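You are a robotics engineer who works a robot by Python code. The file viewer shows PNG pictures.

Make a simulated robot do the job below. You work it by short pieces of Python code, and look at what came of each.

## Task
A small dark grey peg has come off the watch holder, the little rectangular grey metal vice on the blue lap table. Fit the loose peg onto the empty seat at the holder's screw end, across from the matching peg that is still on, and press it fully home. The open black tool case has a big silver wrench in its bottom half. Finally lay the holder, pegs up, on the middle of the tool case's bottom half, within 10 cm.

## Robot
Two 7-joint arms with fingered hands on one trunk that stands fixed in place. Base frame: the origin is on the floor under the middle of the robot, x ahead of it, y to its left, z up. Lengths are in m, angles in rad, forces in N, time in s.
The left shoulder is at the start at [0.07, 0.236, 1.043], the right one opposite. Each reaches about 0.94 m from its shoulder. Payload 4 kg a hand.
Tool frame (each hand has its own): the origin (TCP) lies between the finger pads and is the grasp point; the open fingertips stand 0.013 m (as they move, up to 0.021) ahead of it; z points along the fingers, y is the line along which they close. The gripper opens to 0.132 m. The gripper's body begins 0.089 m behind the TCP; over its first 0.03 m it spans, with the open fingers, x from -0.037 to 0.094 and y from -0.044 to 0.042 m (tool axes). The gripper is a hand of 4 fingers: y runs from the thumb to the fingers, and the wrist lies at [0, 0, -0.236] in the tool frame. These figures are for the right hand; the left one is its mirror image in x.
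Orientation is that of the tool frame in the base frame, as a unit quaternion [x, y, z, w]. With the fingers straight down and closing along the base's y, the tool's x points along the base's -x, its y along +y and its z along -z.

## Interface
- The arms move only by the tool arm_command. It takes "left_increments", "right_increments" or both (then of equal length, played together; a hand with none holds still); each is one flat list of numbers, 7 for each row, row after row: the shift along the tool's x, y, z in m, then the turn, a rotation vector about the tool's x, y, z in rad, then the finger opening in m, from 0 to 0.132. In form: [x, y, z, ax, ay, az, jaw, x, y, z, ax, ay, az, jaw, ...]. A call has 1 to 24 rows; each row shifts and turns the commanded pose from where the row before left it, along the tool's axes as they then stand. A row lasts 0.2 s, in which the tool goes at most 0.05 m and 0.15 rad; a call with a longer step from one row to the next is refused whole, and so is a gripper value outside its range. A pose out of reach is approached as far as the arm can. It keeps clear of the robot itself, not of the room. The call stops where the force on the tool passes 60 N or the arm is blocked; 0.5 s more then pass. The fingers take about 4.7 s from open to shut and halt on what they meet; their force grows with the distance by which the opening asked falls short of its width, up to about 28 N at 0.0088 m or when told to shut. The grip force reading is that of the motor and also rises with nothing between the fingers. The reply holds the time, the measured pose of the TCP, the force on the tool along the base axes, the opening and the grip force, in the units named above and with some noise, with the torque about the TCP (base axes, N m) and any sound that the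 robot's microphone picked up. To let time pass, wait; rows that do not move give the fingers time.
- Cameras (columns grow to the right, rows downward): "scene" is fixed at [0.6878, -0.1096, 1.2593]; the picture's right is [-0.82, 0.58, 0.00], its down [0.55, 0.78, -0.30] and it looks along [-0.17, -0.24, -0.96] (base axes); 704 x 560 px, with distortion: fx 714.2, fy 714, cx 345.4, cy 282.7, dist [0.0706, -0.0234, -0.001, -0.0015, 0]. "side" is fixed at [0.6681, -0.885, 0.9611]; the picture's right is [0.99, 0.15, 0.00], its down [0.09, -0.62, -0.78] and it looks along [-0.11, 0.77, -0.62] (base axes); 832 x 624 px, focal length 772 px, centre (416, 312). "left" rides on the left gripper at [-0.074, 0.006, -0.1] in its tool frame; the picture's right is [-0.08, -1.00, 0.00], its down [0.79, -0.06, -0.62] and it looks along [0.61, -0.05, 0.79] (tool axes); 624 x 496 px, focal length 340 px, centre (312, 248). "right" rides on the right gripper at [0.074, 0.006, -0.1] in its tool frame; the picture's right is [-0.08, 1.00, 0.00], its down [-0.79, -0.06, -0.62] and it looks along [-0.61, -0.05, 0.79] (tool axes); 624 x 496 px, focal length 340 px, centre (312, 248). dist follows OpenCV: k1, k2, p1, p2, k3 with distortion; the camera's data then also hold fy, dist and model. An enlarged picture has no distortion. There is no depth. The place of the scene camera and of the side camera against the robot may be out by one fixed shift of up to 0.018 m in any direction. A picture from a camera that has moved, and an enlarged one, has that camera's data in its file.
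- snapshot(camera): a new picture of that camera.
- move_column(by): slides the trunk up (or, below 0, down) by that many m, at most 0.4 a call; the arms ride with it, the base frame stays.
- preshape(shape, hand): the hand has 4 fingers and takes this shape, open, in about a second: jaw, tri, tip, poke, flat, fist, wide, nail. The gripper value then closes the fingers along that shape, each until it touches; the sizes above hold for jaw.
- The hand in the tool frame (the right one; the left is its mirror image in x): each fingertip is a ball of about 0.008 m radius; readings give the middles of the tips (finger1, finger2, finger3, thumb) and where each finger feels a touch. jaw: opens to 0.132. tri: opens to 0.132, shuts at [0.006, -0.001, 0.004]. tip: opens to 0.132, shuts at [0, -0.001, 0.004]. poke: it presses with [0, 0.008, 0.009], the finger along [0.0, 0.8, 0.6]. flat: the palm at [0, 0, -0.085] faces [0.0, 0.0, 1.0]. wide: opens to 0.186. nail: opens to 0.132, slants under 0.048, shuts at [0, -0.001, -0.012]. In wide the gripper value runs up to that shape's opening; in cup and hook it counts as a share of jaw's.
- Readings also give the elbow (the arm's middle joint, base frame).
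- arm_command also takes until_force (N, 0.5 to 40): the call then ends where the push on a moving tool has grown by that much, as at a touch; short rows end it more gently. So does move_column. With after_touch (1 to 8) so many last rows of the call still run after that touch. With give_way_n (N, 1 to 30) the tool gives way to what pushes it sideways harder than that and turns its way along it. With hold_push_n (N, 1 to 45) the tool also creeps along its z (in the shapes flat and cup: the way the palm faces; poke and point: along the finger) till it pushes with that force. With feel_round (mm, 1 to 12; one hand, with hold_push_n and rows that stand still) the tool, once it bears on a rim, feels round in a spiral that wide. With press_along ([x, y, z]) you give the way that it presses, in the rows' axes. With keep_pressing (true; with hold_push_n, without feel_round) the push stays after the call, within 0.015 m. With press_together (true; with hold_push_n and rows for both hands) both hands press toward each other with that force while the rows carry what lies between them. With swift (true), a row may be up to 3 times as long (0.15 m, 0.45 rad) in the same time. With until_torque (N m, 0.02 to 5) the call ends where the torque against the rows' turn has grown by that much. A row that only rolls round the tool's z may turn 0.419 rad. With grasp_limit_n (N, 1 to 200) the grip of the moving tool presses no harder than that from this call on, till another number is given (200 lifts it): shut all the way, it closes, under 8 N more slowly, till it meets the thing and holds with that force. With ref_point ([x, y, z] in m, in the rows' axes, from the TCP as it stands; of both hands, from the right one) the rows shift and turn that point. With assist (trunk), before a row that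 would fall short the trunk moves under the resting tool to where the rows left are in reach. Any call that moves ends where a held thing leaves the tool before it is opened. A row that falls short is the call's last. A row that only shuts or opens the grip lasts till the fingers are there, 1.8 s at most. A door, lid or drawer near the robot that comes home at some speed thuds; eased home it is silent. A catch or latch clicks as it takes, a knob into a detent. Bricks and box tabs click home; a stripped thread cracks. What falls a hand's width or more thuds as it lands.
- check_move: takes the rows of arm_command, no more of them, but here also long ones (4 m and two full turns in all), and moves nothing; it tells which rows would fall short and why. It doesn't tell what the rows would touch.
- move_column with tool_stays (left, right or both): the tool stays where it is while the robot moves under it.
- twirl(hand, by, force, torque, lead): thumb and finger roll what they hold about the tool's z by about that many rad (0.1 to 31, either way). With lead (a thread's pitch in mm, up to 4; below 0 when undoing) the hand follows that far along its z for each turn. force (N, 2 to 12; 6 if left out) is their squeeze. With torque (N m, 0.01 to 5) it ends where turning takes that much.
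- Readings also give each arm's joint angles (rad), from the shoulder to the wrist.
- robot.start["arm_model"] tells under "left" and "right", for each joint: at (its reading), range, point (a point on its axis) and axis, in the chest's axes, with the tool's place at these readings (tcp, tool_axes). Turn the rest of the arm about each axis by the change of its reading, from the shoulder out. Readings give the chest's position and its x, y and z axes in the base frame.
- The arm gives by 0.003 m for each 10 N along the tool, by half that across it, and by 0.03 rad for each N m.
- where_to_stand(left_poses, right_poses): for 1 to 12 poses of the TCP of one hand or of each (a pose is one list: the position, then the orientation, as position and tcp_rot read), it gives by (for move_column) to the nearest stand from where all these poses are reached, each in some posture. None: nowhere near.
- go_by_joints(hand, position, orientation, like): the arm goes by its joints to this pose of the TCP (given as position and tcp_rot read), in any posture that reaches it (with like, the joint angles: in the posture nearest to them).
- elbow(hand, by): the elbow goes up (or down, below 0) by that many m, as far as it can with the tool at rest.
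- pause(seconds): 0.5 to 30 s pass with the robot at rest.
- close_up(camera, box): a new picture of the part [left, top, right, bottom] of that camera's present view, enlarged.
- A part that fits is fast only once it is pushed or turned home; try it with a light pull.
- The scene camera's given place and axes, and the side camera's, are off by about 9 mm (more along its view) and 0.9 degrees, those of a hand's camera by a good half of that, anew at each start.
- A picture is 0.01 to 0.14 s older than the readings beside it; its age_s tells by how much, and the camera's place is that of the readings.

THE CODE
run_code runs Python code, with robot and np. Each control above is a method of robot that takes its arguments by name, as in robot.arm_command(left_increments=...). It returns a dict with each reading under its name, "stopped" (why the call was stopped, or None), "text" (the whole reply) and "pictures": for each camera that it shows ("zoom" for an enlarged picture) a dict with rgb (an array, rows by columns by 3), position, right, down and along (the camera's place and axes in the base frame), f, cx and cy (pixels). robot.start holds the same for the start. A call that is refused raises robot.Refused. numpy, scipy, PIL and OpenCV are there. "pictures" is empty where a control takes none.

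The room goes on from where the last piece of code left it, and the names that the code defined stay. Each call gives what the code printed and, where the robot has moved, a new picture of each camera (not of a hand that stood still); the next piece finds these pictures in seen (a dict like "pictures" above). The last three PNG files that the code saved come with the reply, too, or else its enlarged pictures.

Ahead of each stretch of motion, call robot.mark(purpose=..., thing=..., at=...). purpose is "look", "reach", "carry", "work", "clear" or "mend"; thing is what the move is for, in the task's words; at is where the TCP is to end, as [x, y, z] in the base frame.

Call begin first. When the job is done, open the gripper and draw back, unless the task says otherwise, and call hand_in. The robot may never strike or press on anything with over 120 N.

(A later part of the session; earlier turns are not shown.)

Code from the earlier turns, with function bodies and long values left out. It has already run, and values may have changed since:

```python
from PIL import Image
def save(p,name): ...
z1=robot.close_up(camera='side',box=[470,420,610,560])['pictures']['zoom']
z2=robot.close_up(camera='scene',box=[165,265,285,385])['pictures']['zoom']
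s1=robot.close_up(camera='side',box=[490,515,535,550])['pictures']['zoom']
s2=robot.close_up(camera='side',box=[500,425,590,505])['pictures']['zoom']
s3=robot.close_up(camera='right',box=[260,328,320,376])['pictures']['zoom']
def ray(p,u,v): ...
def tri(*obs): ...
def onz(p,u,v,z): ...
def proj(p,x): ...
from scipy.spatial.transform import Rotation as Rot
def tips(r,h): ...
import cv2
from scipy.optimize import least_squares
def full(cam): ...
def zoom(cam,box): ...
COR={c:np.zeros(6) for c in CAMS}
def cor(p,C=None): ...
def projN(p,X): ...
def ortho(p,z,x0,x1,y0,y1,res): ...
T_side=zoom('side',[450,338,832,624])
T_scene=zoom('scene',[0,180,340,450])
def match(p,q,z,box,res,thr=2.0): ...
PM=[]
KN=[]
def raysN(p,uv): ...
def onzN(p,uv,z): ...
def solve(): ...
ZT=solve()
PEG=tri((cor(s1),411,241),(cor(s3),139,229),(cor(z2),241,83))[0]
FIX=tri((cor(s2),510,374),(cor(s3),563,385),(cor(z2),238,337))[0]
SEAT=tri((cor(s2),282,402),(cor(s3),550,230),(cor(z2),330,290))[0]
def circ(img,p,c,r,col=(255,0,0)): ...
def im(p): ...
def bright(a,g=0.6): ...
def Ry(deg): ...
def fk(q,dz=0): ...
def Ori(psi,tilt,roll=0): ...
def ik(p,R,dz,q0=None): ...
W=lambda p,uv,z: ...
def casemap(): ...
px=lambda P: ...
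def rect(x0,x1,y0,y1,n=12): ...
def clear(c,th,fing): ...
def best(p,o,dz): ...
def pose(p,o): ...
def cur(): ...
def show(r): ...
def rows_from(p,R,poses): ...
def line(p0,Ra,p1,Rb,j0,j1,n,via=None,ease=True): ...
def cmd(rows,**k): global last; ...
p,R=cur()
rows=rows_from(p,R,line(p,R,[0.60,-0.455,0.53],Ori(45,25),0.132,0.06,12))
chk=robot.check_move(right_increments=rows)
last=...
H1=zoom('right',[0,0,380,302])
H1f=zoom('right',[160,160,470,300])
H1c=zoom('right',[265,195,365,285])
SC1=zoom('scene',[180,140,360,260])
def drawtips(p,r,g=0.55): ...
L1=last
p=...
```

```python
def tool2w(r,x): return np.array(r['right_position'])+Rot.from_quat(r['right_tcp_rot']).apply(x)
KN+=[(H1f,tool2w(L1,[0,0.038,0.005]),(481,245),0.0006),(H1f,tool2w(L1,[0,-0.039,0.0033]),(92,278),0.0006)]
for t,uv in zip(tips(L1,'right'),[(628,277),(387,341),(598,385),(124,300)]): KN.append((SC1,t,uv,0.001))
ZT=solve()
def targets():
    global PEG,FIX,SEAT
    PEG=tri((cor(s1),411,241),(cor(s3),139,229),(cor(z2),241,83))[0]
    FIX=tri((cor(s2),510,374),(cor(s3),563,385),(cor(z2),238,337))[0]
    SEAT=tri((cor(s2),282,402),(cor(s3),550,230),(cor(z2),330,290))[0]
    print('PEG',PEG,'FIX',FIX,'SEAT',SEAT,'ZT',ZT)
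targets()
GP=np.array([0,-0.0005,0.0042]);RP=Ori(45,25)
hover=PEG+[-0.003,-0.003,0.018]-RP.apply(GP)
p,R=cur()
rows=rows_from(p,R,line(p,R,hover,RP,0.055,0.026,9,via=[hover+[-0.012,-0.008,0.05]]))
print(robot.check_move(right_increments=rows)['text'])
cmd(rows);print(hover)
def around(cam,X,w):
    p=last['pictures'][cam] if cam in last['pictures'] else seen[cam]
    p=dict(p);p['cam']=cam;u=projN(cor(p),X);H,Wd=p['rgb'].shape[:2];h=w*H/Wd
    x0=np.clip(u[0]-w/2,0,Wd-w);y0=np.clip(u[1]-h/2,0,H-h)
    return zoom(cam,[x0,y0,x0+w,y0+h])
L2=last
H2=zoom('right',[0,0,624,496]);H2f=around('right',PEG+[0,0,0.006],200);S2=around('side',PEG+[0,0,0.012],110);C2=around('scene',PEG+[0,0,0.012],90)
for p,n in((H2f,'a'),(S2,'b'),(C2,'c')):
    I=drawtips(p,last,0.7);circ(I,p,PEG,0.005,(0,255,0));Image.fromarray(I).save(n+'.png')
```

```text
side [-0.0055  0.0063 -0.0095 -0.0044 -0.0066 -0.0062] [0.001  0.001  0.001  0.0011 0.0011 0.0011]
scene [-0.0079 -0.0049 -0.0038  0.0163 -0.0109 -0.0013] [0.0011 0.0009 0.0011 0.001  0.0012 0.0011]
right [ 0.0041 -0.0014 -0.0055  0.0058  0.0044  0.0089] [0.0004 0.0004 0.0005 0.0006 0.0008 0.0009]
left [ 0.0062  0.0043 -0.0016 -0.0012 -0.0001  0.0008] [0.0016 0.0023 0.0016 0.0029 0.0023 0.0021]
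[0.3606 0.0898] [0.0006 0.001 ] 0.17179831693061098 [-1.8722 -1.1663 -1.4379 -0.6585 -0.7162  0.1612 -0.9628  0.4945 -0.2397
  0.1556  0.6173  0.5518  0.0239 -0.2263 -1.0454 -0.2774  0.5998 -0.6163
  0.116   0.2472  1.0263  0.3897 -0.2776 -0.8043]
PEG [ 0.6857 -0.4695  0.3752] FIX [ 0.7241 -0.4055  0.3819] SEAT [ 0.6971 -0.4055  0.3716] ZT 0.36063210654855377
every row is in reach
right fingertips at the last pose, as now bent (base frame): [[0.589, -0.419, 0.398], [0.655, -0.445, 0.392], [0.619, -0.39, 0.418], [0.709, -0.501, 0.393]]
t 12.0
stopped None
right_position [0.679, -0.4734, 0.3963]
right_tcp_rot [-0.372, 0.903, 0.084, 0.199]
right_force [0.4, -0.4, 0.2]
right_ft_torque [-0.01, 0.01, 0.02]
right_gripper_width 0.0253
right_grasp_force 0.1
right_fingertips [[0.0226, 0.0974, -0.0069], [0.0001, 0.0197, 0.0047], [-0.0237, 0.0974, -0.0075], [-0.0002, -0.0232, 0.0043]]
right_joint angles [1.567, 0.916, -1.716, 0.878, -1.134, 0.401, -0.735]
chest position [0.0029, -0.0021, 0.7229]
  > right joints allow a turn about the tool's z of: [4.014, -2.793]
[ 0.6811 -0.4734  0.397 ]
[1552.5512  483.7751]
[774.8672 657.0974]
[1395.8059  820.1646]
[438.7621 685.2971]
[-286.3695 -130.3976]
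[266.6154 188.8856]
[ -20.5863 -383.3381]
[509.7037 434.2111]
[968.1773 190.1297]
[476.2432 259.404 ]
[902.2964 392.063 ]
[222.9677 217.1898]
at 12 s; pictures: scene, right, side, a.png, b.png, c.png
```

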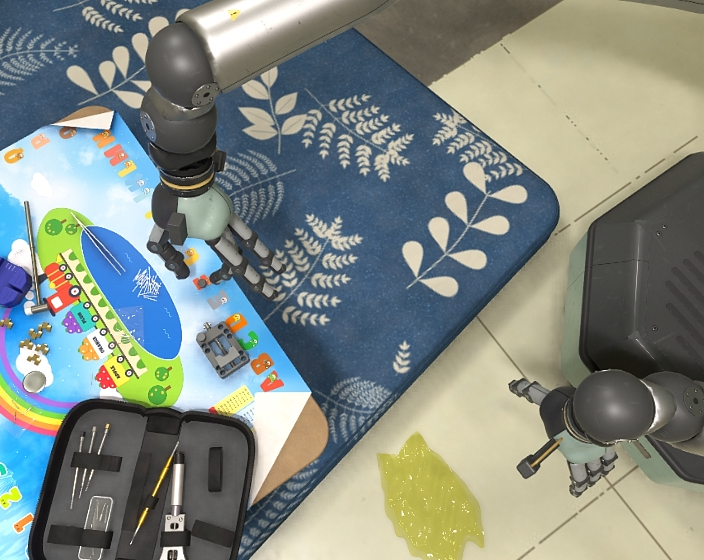

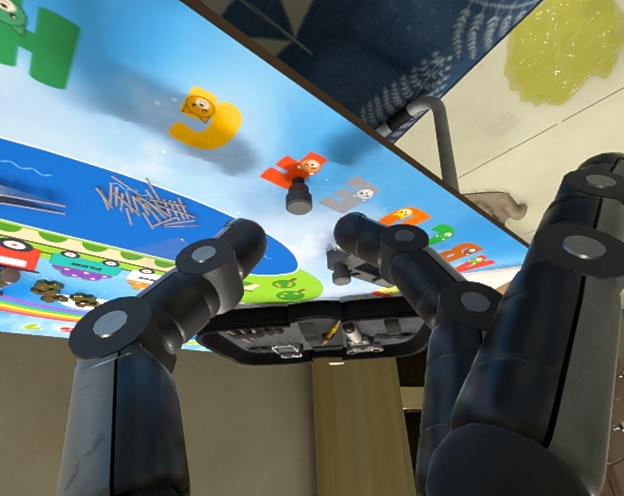

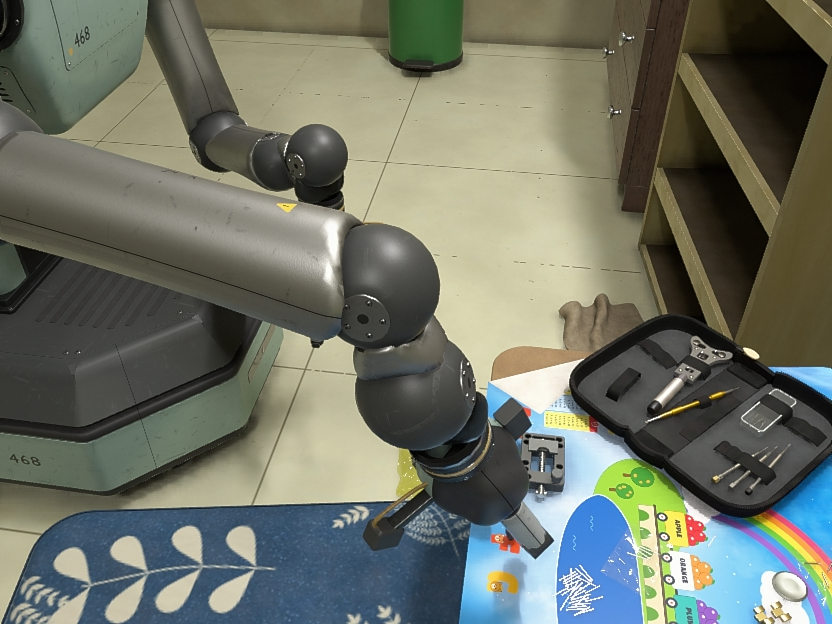

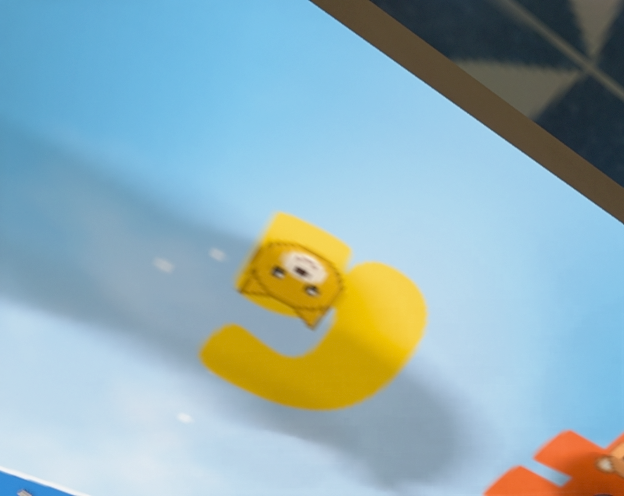

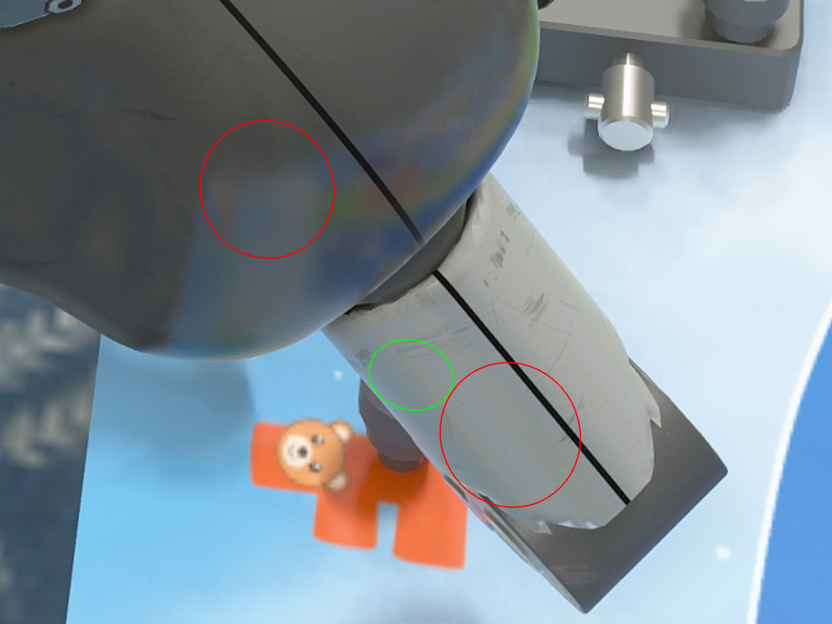

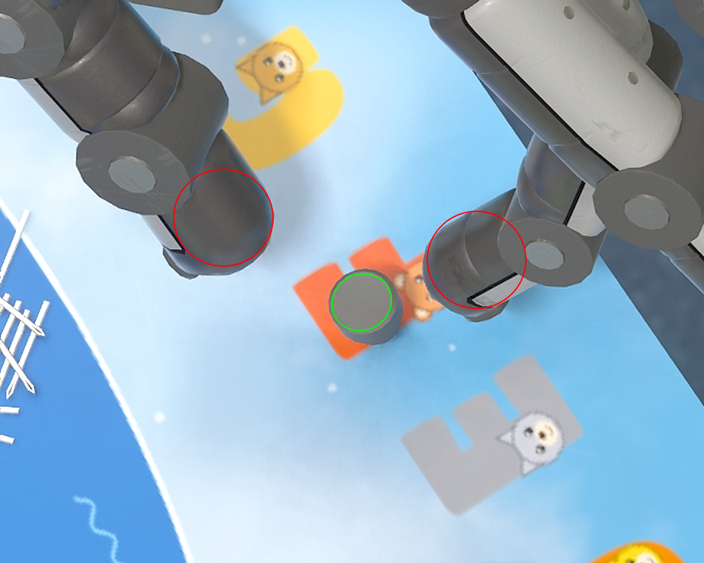

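```python
def around(cam,X,w):
    p=full(cam);u=projN(cor(p),X);H,Wd=robot.start['pictures'][cam]['rgb'].shape[:2];h=w*H/Wd
    x0=np.clip(u[0]-w/2,0,Wd-w);y0=np.clip(u[1]-h/2,0,H-h)
    return zoom(cam,[x0,y0,x0+w,y0+h])
def reading(n=6):
    rs=[robot.snapshot(camera='right') for i in range(n)]
    return rs
rs=reading();print(rs[0].keys())
for r in rs: print(r.get('right_position'),r.get('right_tcp_rot'),r.get('right_fingertips'),r['pictures']['right']['position'])
H2f=around('right',PEG+[0,0,0.006],170)
for q in (T_side,T_scene):
    a,b=match(H2,q,ZT,(0.62,0.85,-0.65,-0.35),0.0004);print(len(a),np.mean(onzN(cor(H2),a,ZT)-onzN(cor(q),b,ZT),0))
I=drawtips(H2f,last,0.6)
for dz,r in [(0,0.005),(-0.001,0.006),(-0.0055,0.006),(-0.0103,0.0045),(-0.015,0.0028)]: circ(I,H2f,PEG+[0,0,dz],r,(0,255,0))
Image.fromarray(I).save('a.png')
H2p=around('right',PEG+[0,0,-0.007],70);Image.fromarray(bright(im(H2p),.7)).save('b.png');print(projN(cor(H2p),PEG))
```

```text
dict_keys(['stopped', 'text', 'taken', 'pictures'])
None None None [ 0.5988 -0.5476  0.4581]
None None None [ 0.5988 -0.5476  0.4581]
None None None [ 0.5988 -0.5476  0.4581]
None None None [ 0.5988 -0.5476  0.4581]
None None None [ 0.5988 -0.5476  0.4581]
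None None None [ 0.5988 -0.5476  0.4581]
43 [0.0015 0.0011 0.    ]
46 [ 0.002   0.0005 -0.    ]
[1426.6724   84.9764]
[511.5731 288.9244]
[1242.2305  480.8052]
[116.0789 322.1069]
[320.0082 363.5543]
at 12 s; pictures: a.png, b.png
```

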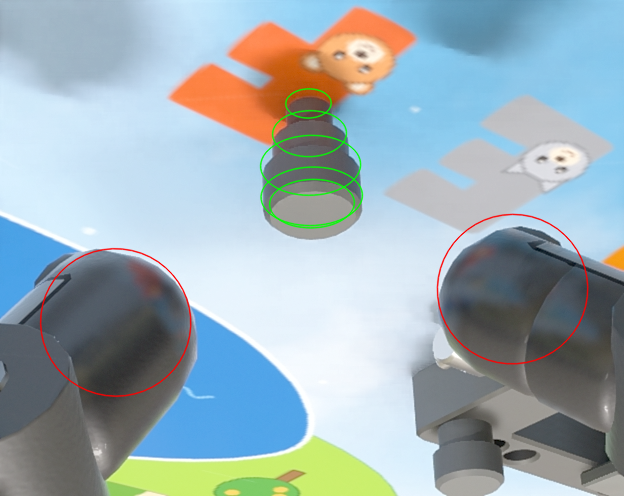

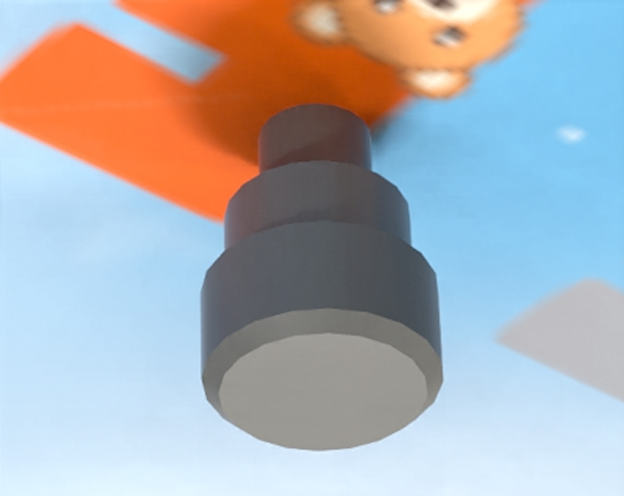

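```python
def localize(p,box=(0.62,0.85,-0.65,-0.28),extra=()):
    Xs=[];Us=[]
    for q in (T_side,T_scene,z1,z2):
        a,b=match(p,q,ZT,box,0.0003,thr=2.5)
        if len(a)>7: Xs.append(onzN(cor(q),b,ZT));Us.append(a)
    for X,u in extra: Xs.append(np.repeat([X],5,0));Us.append(np.repeat([u],5,0))
    X=np.vstack(Xs);U=np.vstack(Us)
    def res(c): 
        pc=cor(p,{p['cam']:c});return np.r_[((projN(pc,X)-U)/p['f']/0.0015).ravel(),(c-COR[p['cam']])/np.r_[[.002]*3,[.005]*3]]
    S=least_squares(res,COR[p['cam']],loss='cauchy',x_scale=0.001);print('loc',len(X),S.x-COR[p['cam']],np.median(np.abs(S.fun)))
    return {p['cam']:S.x}
def conv(p,q,uv): return (np.array(uv)-[p['cx'],p['cy']])/p['f']*q['f']+[q['cx'],q['cy']]
CL=localize(H2)
pg=tri((cor(H2p,CL),323,391),(cor(C2),361,301));print(pg,PEG)
fi=tri((cor(H2f,CL),516,304),(cor(C2),472,263));th=tri((cor(H2f,CL),114,332),(cor(C2),218,221));print(fi,th)
mid=(fi[0]*15+th[0]*14)/29 if 0 else (fi[0]+th[0])/2+RP.apply([0,0.0005,0])
print('mid',mid,'by readings',tool2w(last,GP),tips(last,'right')[[1,3]])
print('delta',PEG+[0,0,-0.003]-mid)
I=bright(im(H2p),.7);sv=COR['right'].copy();COR['right']=CL['right']
for dz,r in [(0,0.005),(-0.001,0.006),(-0.006,0.006),(-0.0105,0.0047),(-0.015,0.003)]: circ(I,H2p,pg[0]+[0,0,dz],r,(0,255,0))
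COR['right']=sv;Image.fromarray(I).save('a.png')
```

```text
loc 128 [-0.0008 -0.0013  0.0013 -0.001   0.0026  0.0053] 0.6847132964444516
(array([ 0.6857, -0.4696,  0.3755]), [0.0001, 0.0001]) [ 0.6857 -0.4695  0.3752]
(array([ 0.6672, -0.4577,  0.3924]), [0.0002, 0.0002]) (array([ 0.6977, -0.4885,  0.3918]), [0.0001, 0.0001])
mid [ 0.6821 -0.4728  0.3921] by readings [ 0.6806 -0.4725  0.3925] [[ 0.6664 -0.4581  0.3921]
 [ 0.6968 -0.4884  0.3924]]
delta [ 0.0036  0.0033 -0.0199]
at 12 s; pictures: a.png
```

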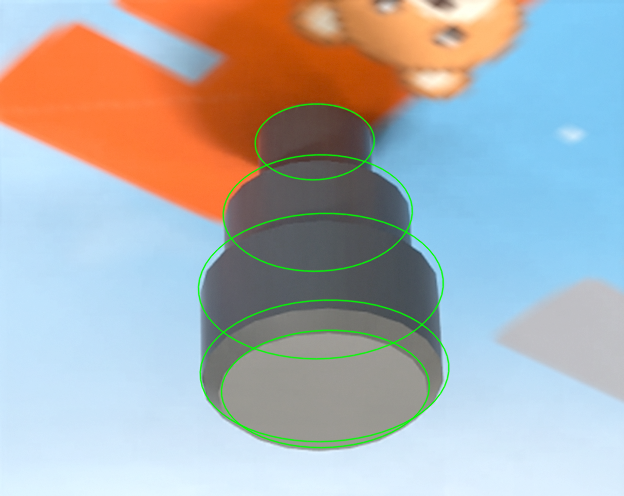

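```python
def shift(d,j,n,j0=None,R=None,**k):
    p,Rc=cur()
    return cmd(rows_from(p,Rc,line(p,Rc,p+np.array(d),Rc if R is None else R,j if j0 is None else j0,j,n)),**k)
shift([0.0036,0.0033,-0.0191],0.020,5)
L3=last
H3=full('right');H3f=around('right',PEG+[0,0,-0.003],150);C3=around('scene',PEG+[0,0,0.0],80)
CL=localize(H3);COR['right']=(COR['right']+2*CL['right'])/3
for p,n in((H3f,'a'),(C3,'b')):
    I=drawtips(p,last,0.6);circ(I,p,PEG,0.005,(0,255,0));Image.fromarray(I).save(n+'.png')
```

```text
t 13.3
stopped None
right_position [0.6834, -0.4692, 0.377]
right_tcp_rot [-0.372, 0.903, 0.084, 0.199]
right_force [-0.3, -0.3, -0.2]
right_ft_torque [0.01, 0.02, 0.0]
right_gripper_width 0.0205
right_grasp_force 0.1
right_fingertips [[0.023, 0.1021, -0.0121], [-0.0004, 0.0182, 0.0049], [-0.0225, 0.1024, -0.0118], [-0.0002, -0.0191, 0.003]]
right_joint angles [1.529, 0.892, -1.717, 0.845, -1.1, 0.41, -0.738]
chest position [0.003, -0.0021, 0.7229]
  > right joints allow a turn about the tool's z of: [4.189, -2.793]
loc 77 [-0.0008 -0.0005 -0.0003 -0.001   0.0081  0.0093] 0.6611677540405418
[1692.8098   28.6845]
[521.1758 244.6069]
[1449.5735  471.026 ]
[130.1194 285.086 ]
[1089.4134  203.0064]
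[503.4998 302.1413]
[1020.9221  429.5809]
[259.8227 252.0864]
at 13 s; pictures: scene, right, side, a.png, b.png
```

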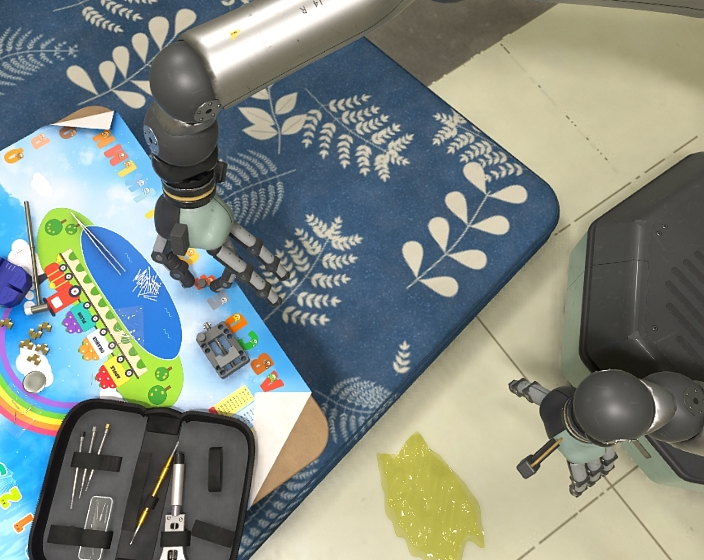

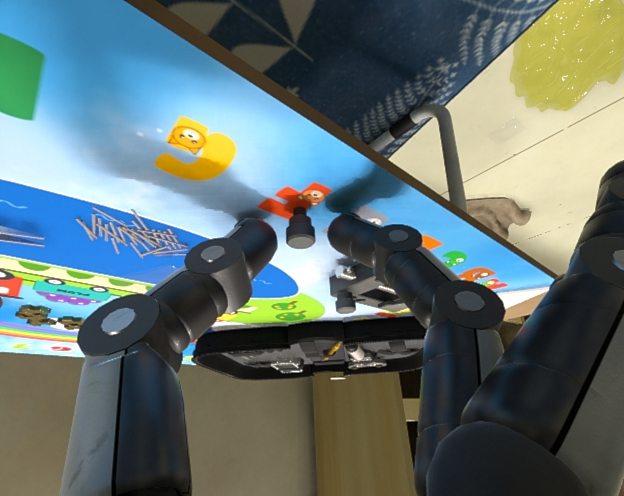

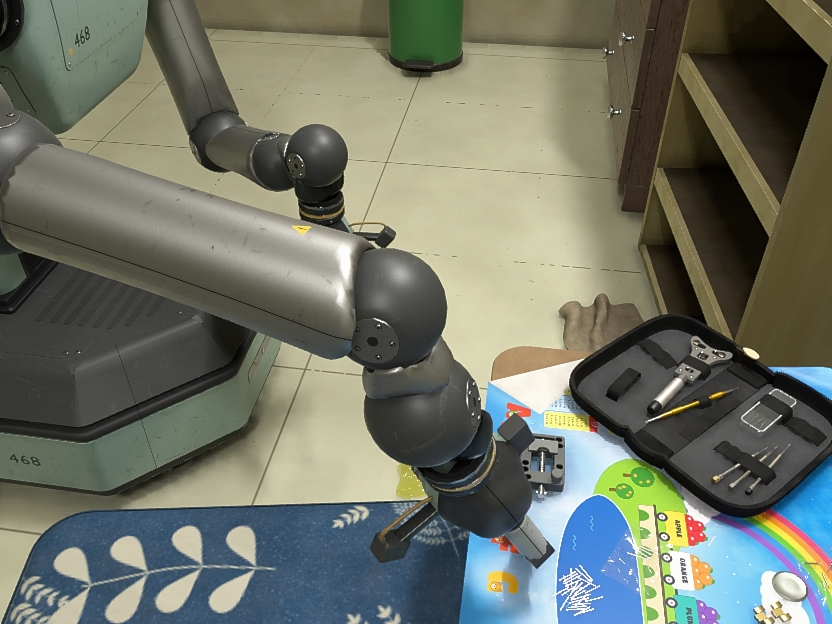

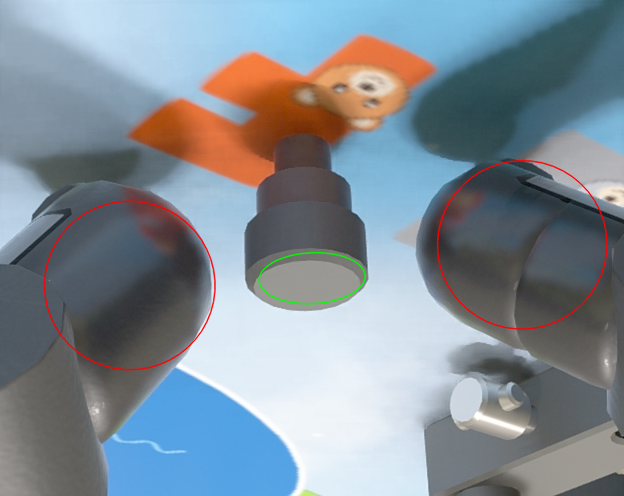

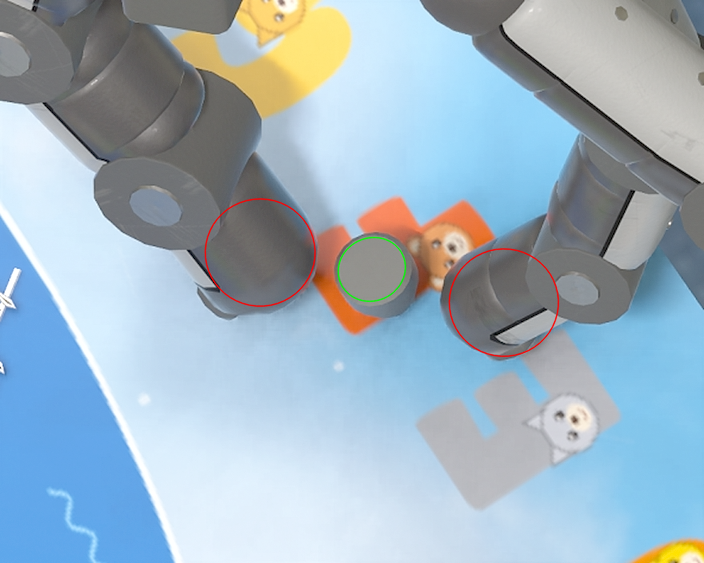

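```python
pg=tri((cor(H3f,CL),307,285),(cor(C3),372,268));print(pg,PEG)
fi=tri((cor(H3f,CL),500,246),(cor(C3),495,303));th=tri((cor(H3f,CL),117,274),(cor(C3),256,254));print(fi,th)
mid=(fi[0]+th[0])/2+RP.apply([0,0.0005,0])
d=pg[0]-mid;print('mid',mid,'by readings',tool2w(last,GP),'peg-mid',d,Rot.from_euler('z',-45,degrees=True).apply(d))
```

```text
(array([ 0.6857, -0.4696,  0.3756]), [0.0003, 0.0003]) [ 0.6857 -0.4695  0.3752]
(array([ 0.6736, -0.4555,  0.3724]), [0.0003, 0.0003]) (array([ 0.6986, -0.4825,  0.3728]), [0.0001, 0.0001])
mid [ 0.6857 -0.4686  0.3726] by readings [ 0.685  -0.4683  0.3732] peg-mid [-0.     -0.0009  0.003 ] [-0.0007 -0.0006  0.003 ]
at 13 s; pictures: none, as the robot has not moved
```

```python
p,R=cur();q=p+[0,-0.0009,0.0004]
cmd(rows_from(p,R,[(q,R,0.020),(q,R,0.016),(q,R,0.0),(q,R,0.0)]),grasp_limit_n=7)
L4=last
H4=full('right');H4f=around('right',PEG+[0,0,-0.003],130);C4=around('scene',PEG+[0,0,0.0],70)
for p,n in((H4f,'a'),(C4,'b')):
    I=bright(im(p),0.6);Image.fromarray(I).save(n+'.png')
```

```text
t 15.3
stopped None
right_position [0.6839, -0.4718, 0.3774]
right_tcp_rot [-0.372, 0.903, 0.084, 0.2]
right_force [-0.6, -0.2, 0.1]
right_ft_torque [0.0, -0.03, 0.05]
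right_gripper_width 0.0054
right_grasp_force 7.0
right_fingertips [[0.0226, 0.092, -0.0046], [0.0007, 0.0109, 0.0049], [-0.0232, 0.0919, -0.0036], [-0.0001, -0.0122, 0.0039]]
right_joint angles [1.529, 0.895, -1.716, 0.848, -1.1, 0.408, -0.738]
chest position [0.0029, -0.002, 0.7229]
  > right_mean force: [0.11, -0.11, 0.05]
  > right_touch: [-, [0.0006, 0.0048, 0.0049], -, [-0.0001, -0.0056, 0.0044]]
  > right joints allow a turn about the tool's z of: [4.189, -2.793]
at 15 s; pictures: scene, right, side, a.png, b.png
```

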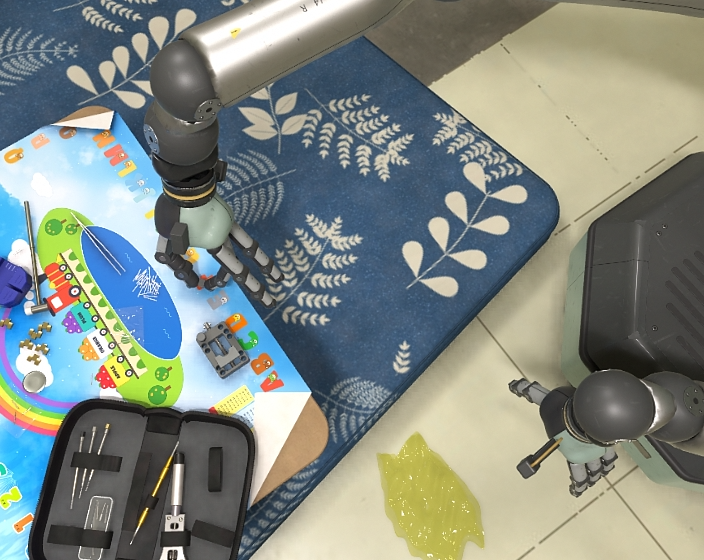

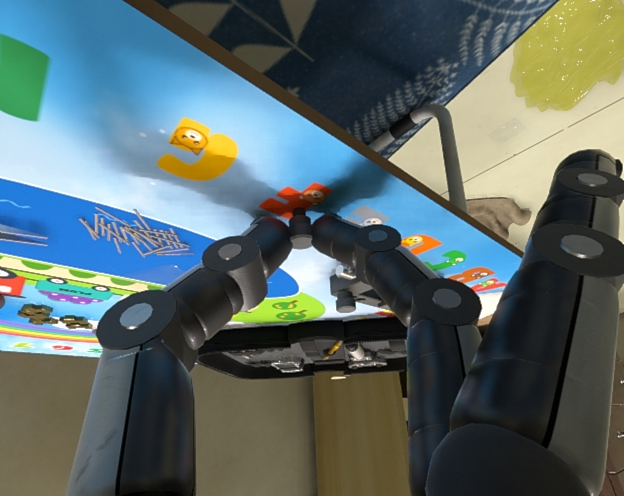

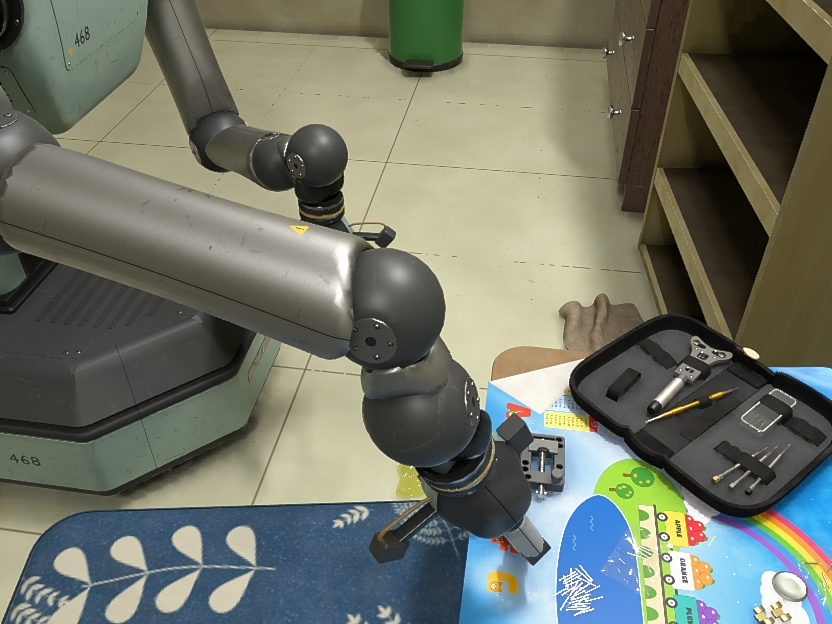

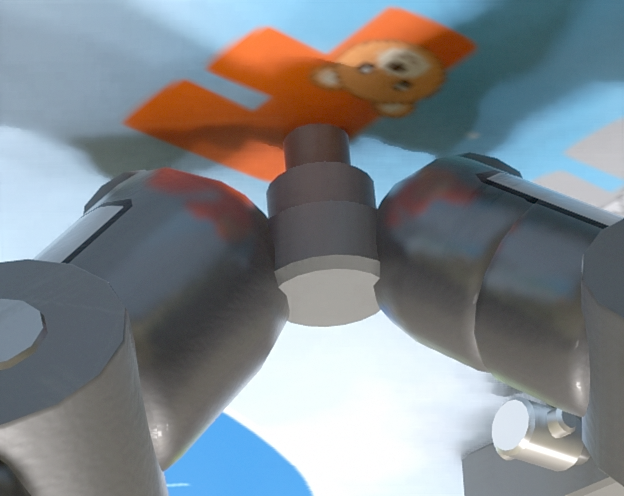

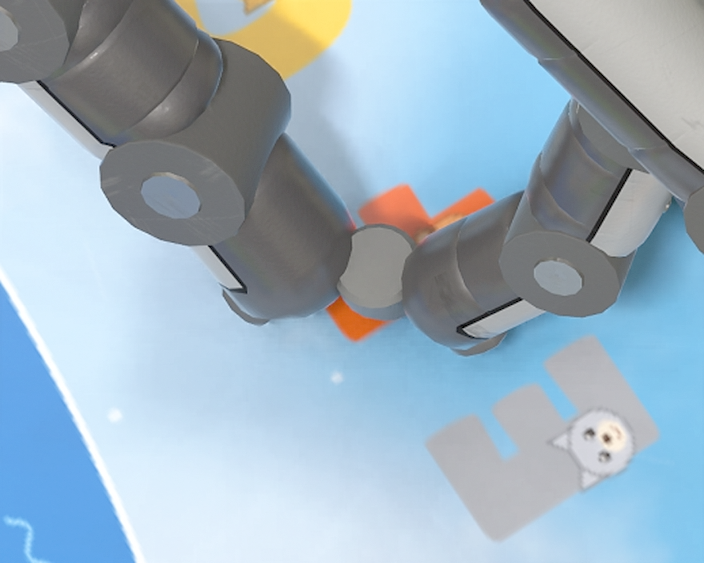

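```python
p,R=cur();d=np.r_[(SEAT-PEG)[:2],0.0155]
robot.mark(purpose='carry',thing='loose peg',at=[float(v) for v in p+d])
cmd(rows_from(p,R,line(p,R,p+d,R,0,0,11,via=[p+[0,0,0.03],p+d+[0,-0.004,0.014]])))
L5=last
H5=full('right');H5f=around('right',SEAT+[0,0,0.008],110);C5=around('scene',SEAT+[0,0,0.008],70);S5=around('side',SEAT+[0,0,0.004],80)
for p,n in((H5f,'a'),(C5,'b'),(S5,'c')):
    I=bright(im(p),0.6);Image.fromarray(I).save(n+'.png')
```

```text
t 17.8
stopped None
right_position [0.6951, -0.4079, 0.3931]
right_tcp_rot [-0.372, 0.903, 0.084, 0.199]
right_force [0.5, 1.0, 0.4]
right_ft_torque [0.03, -0.01, 0.02]
right_gripper_width 0.0051
right_grasp_force 6.8
right_fingertips [[0.023, 0.0781, 0.0033], [0.0007, 0.0109, 0.0049], [-0.0234, 0.0776, 0.0033], [-0.0001, -0.0122, 0.0039]]
right_joint angles [1.532, 0.883, -1.644, 1.016, -1.108, 0.29, -0.588]
chest position [0.003, -0.002, 0.7229]
  > right_touch: [-, [-0.0004, 0.0047, 0.0054], -, [0.0002, -0.0059, 0.0042]]
  > right joints allow a turn about the tool's z of: [3.84, -2.793]
at 18 s; pictures: scene, right, side, a.png, b.png, c.png
```

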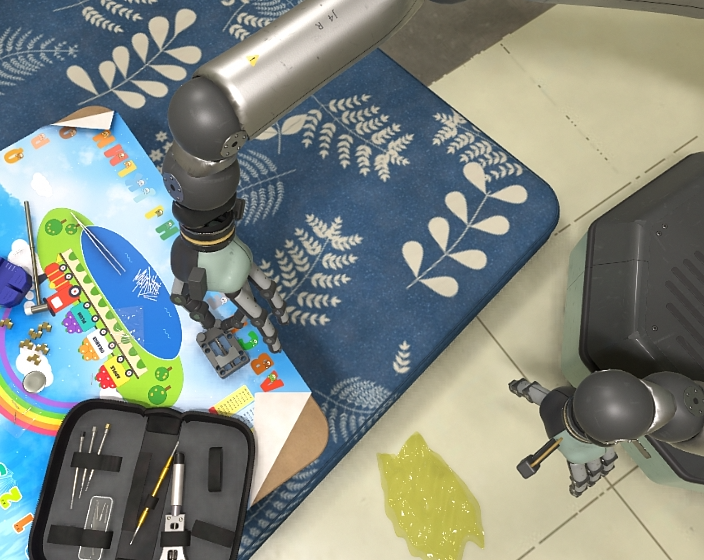

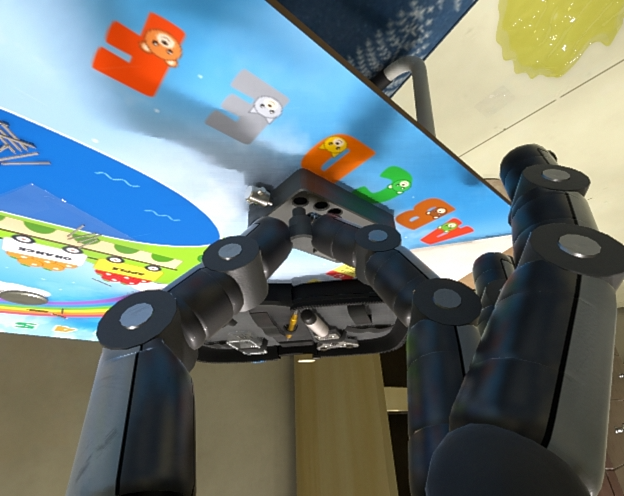

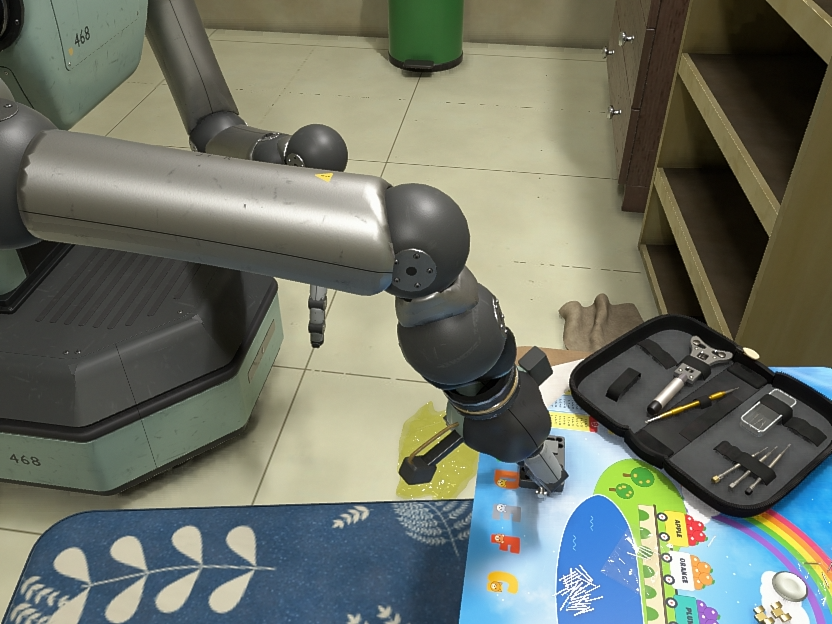

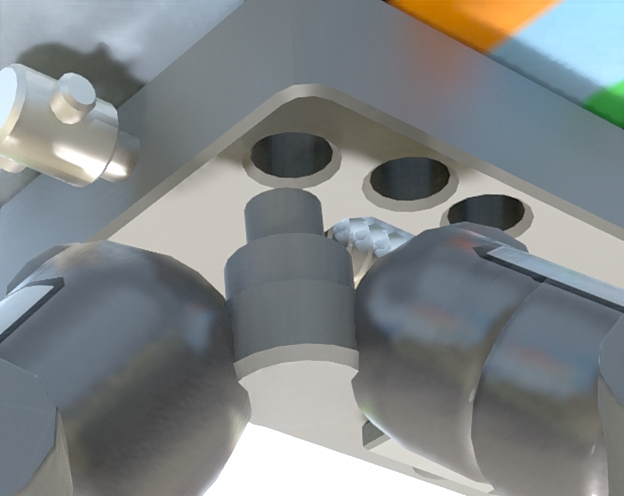

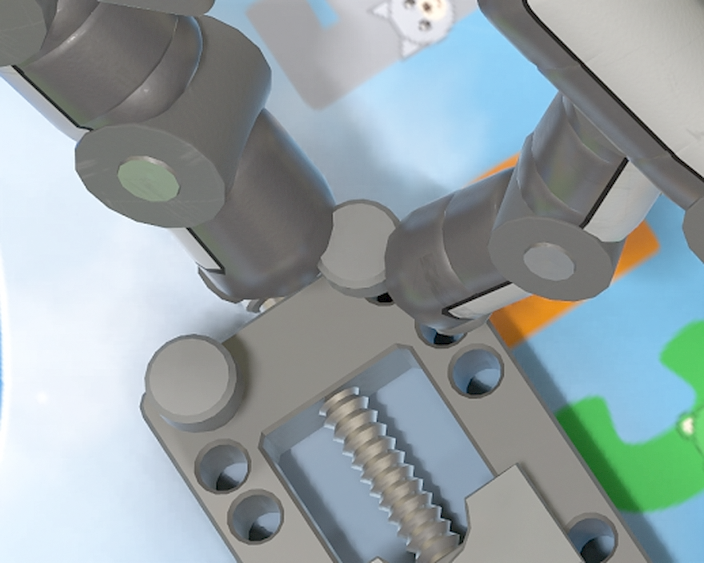

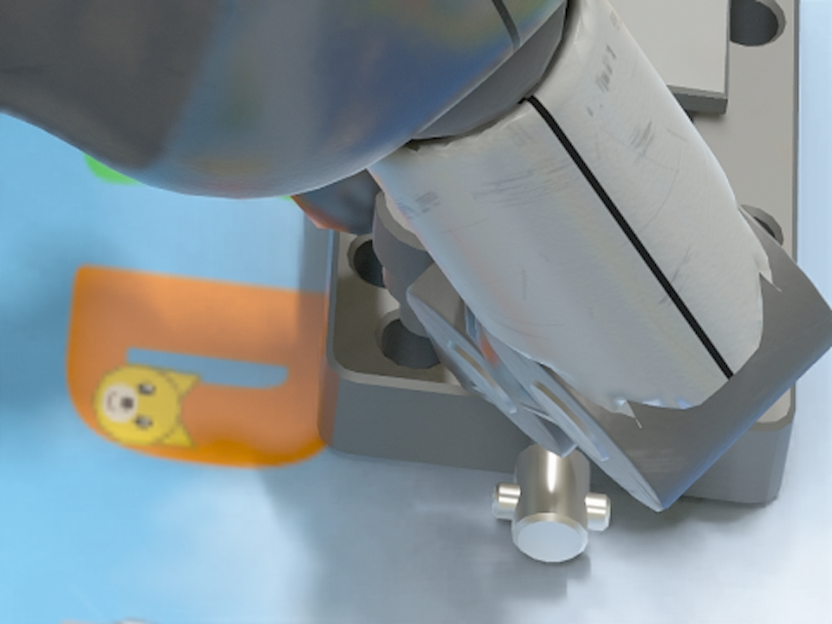

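```python
h2=tri((cor(s2),261,342),(cor(z2),357,309))[0];h3=tri((cor(s2),265,293),(cor(z2),371,332))[0];h2[2]=h3[2]=SEAT[2]
ex=[(SEAT,conv(H5f,H5,(292,157))),(h2,conv(H5f,H5,(410,182.5))),(h3,conv(H5f,H5,(487,217)))]
CL=localize(H5,box=(0.62,0.85,-0.55,-0.28),extra=ex)
print([projN(cor(H5f,CL),x) for x in (SEAT,h2,h3)],projN(cor(C5),FIX),projN(cor(S5),SEAT))
top=tri((cor(H5f,CL),303,399),(cor(C5),360,234));print(top,top[0]-SEAT)
o,dv=ray(cor(H5f,CL),283.5,211);b=dv@(top[0]-o);cc_=np.sum((top[0]-o)**2)-0.015**2;tip=o+dv*(b+np.sqrt(b*b-cc_));print('tip',tip,tip-SEAT)
sv=COR['right'].copy();COR['right']=CL['right']
for p,n in((H5f,'a'),(S5,'c')):
    I=bright(im(p),.6)
    for dz,r in [(0,0.005),(-0.0012,0.0059),(-0.0057,0.0059),(-0.0102,0.0046),(-0.015,0.00285)]: circ(I,p,top[0]+[0,0,dz],r,(0,255,0))
    circ(I,p,SEAT,0.0036);Image.fromarray(I).save(n+'.png')
COR['right']=sv
```

```text
loc 177 [ 0.0021 -0.      0.0005 -0.0002 -0.0054 -0.0057] 0.6124176968880801
[array([293.0589, 155.9063]), array([410.7457, 177.4559]), array([482.8072, 213.1584])] [188.988  378.7999] [414.085  335.3779]
(array([ 0.6965, -0.4058,  0.3922]), [0.0001, 0.0001]) [-0.0006 -0.0003  0.0206]
tip [ 0.6967 -0.407   0.3772] [-0.0004 -0.0015  0.0057]
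at 18 s; pictures: a.png, c.png
```

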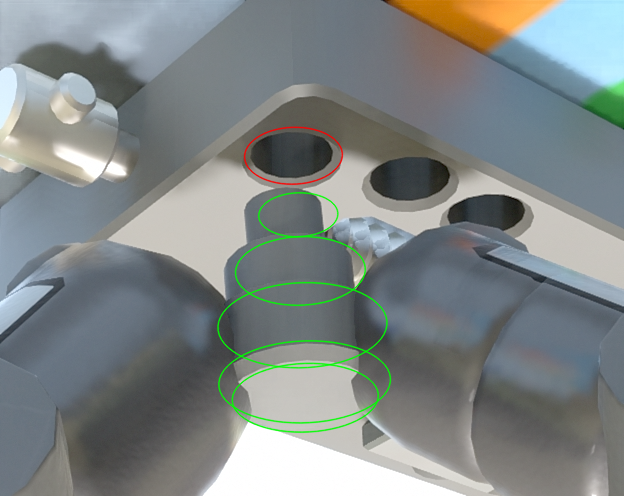

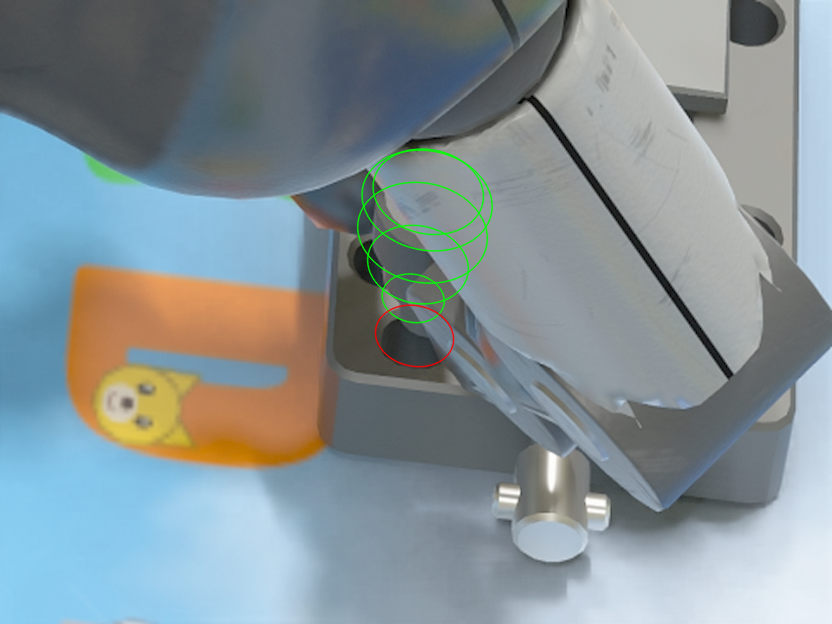

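```python
H5g=around('right',SEAT+[0,0,0.010],84);C5g=around('scene',SEAT+[0.008,0.006,0.008],44);S5g=around('side',SEAT+[0,0,0.008],36)
for p,n in((H5g,'a'),(C5g,'b'),(S5g,'c')):
    I=np.clip(im(p).astype(float)*1.7,0,255).astype(np.uint8);Image.fromarray(bright(I,.8)).save(n+'.png')
```

```text
at 18 s; pictures: a.png, b.png, c.png
```

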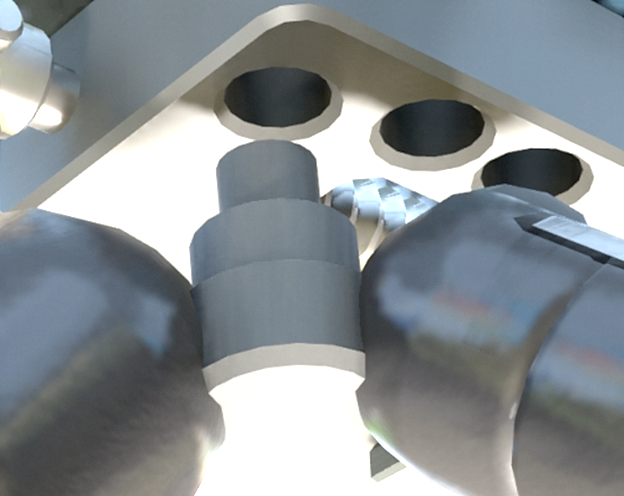

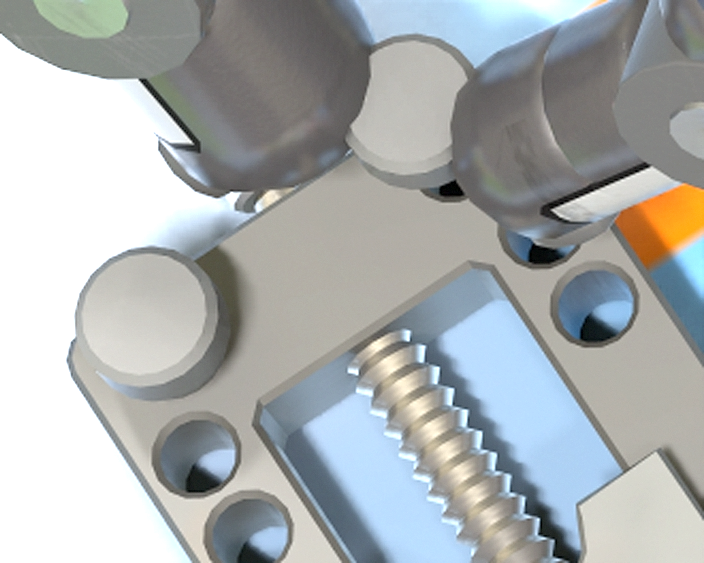

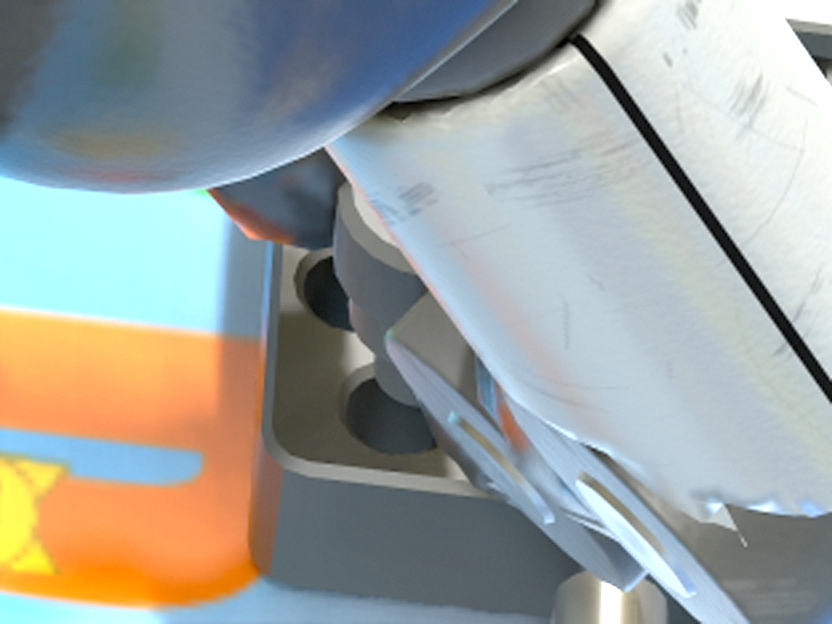

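```python
AN=np.linspace(0,2*np.pi,721)
def ring(c,ax,r):
    e1=np.cross(ax,[0,1,0]);e1/=np.linalg.norm(e1);e2=np.cross(ax,e1);return c+r*(np.cos(AN)[:,None]*e1+np.sin(AN)[:,None]*e2)
def rd(pc,P,pts,off):
    U=(projN(pc,P)+off).astype(np.float64);out=[]
    for x in np.array(pts,float):
        i=min(np.argmin(np.linalg.norm(U-x,axis=1)),len(U)-2);t=U[i+1]-U[i];t/=np.linalg.norm(t);e=x-U[i];out.append(t[0]*e[1]-t[1]*e[0])
    return out
PROF=[(0,0.005),(-0.0012,0.0059),(-0.0057,0.0059),(-0.0102,0.0046),(-0.015,0.00285)]
ph,pc_,ps=cor(H5g,CL),cor(C5g),cor(S5g);Zu=np.array([0,0,1.])
oh=np.array([278,103])-projN(ph,SEAT);oc=np.array([146,314])-projN(pc_,FIX)
os_=least_squares(lambda o:rd(ps,ring(SEAT,Zu,0.00365),[(338,400),(350,373),(375,362),(392,455),(420,452)],o),[0.1,0.1],diff_step=None).x
print(oh,oc,np.array([595,304])-projN(pc_,h3),os_)
OH=[[(211,390),(245,373),(300,365),(350,370)],[(204,368),(240,351),(295,343),(345,347)],[(193,288),(225,269),(280,259),(335,264),(358,272)],[(190,245),(220,213),(275,198),(325,207),(356,232)],[(216,170),(232,149),(268,140),(302,147),(318,168)]]
OS=[[(353,195),(365,222),(392,243)],[(338,205),(345,235),(372,258),(405,273)],[(333,260),(345,293),(372,313)],[(349,320),(360,343),(375,355)],[(374,372),(388,396),(415,406)]]
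def fr(x):
    t=SEAT+x[:3]/1000;ax=np.array([x[3]/57.3,x[4]/57.3,1]);ax/=np.linalg.norm(ax);r=list(2*(projN(pc_,t)+oc-[413,102]))
    for (dz,rr),a,b in zip(PROF,OH,OS):
        P=ring(t+ax*dz,ax,rr);r+=rd(ph,P,a,oh)+rd(ps,P,b,os_)
    return np.array(r)
S=least_squares(fr,[0.3,-0.5,20,-2,3]);print(S.x,S.fun.round(0))
ax=np.array([S.x[3]/57.3,S.x[4]/57.3,1]);ax/=np.linalg.norm(ax);tipoff=S.x[:3]/1000-0.015*ax;print('tip',tipoff*1000)
```

```text
[-1.8355  4.7448] [ 2.0009 -1.8839] [4.4605 1.9703] [1.1501 2.9898]
[ 0.397   0.4082 19.3846 -0.9184  3.7869] [-7.  5.  2.  3.  1.  1. -1.  1.  2. -5. -4. -6. -7. -4.  1. -0. -0.  2.
  4.  3.  0. -1. -4. -0. -2. -0.  1.  3. -1.  0. -2.  1.  1. -2.  2.  2.
  1.  2. -5.  1.  2.]
tip [ 0.6369 -0.5809  4.4191]
at 18 s; pictures: none, as the robot has not moved
```

```python
p,R=cur();dR=Rot.from_rotvec(np.radians([3.5,0.9,0]))
tipw=tool2w(last,[0,-0.0006,0.0046])-0.0125*ax
q=tipw+[-0.00064,0.00058,-0.0036]+dR.apply(p-tipw)
cmd(rows_from(p,R,line(p,R,q,dR*R,0,0,4)))
H6g=around('right',SEAT+[0,0,0.007],84);C6g=around('scene',SEAT+[0.008,0.006,0.008],44);S6g=around('side',SEAT+[0,0,0.008],36)
def out3(*ps,g=1.4):
    for p,n in zip(ps,'abc'):
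        I=np.clip(im(p).astype(float)*g,0,255).astype(np.uint8);Image.fromarray(bright(I,.8)).save(n+'.png')
out3(H6g,C6g,S6g)
print('expected top in scene',projN(cor(C6g),SEAT+[0,0,0.0158])+oc)
```

```text
t 19.0
stopped None
right_position [0.6958, -0.4079, 0.3888]
right_tcp_rot [-0.365, 0.901, 0.114, 0.204]
right_force [0.7, -0.3, -0.2]
right_ft_torque [-0.01, 0.01, 0.04]
right_gripper_width 0.0051
right_grasp_force 7.3
right_fingertips [[0.023, 0.0781, 0.0033], [0.0007, 0.0109, 0.0049], [-0.0234, 0.0776, 0.0033], [-0.0001, -0.0122, 0.0039]]
right_joint angles [1.518, 0.864, -1.644, 0.941, -1.115, 0.372, -0.618]
chest position [0.003, -0.002, 0.7229]
  > right_touch: [-, [-0.0002, 0.0047, 0.0049], -, [0.0004, -0.006, 0.0046]]
  > right joints allow a turn about the tool's z of: [3.84, -2.793]
expected top in scene [418.8617 108.963 ]
at 19 s; pictures: scene, right, side, a.png, b.png, c.png
```

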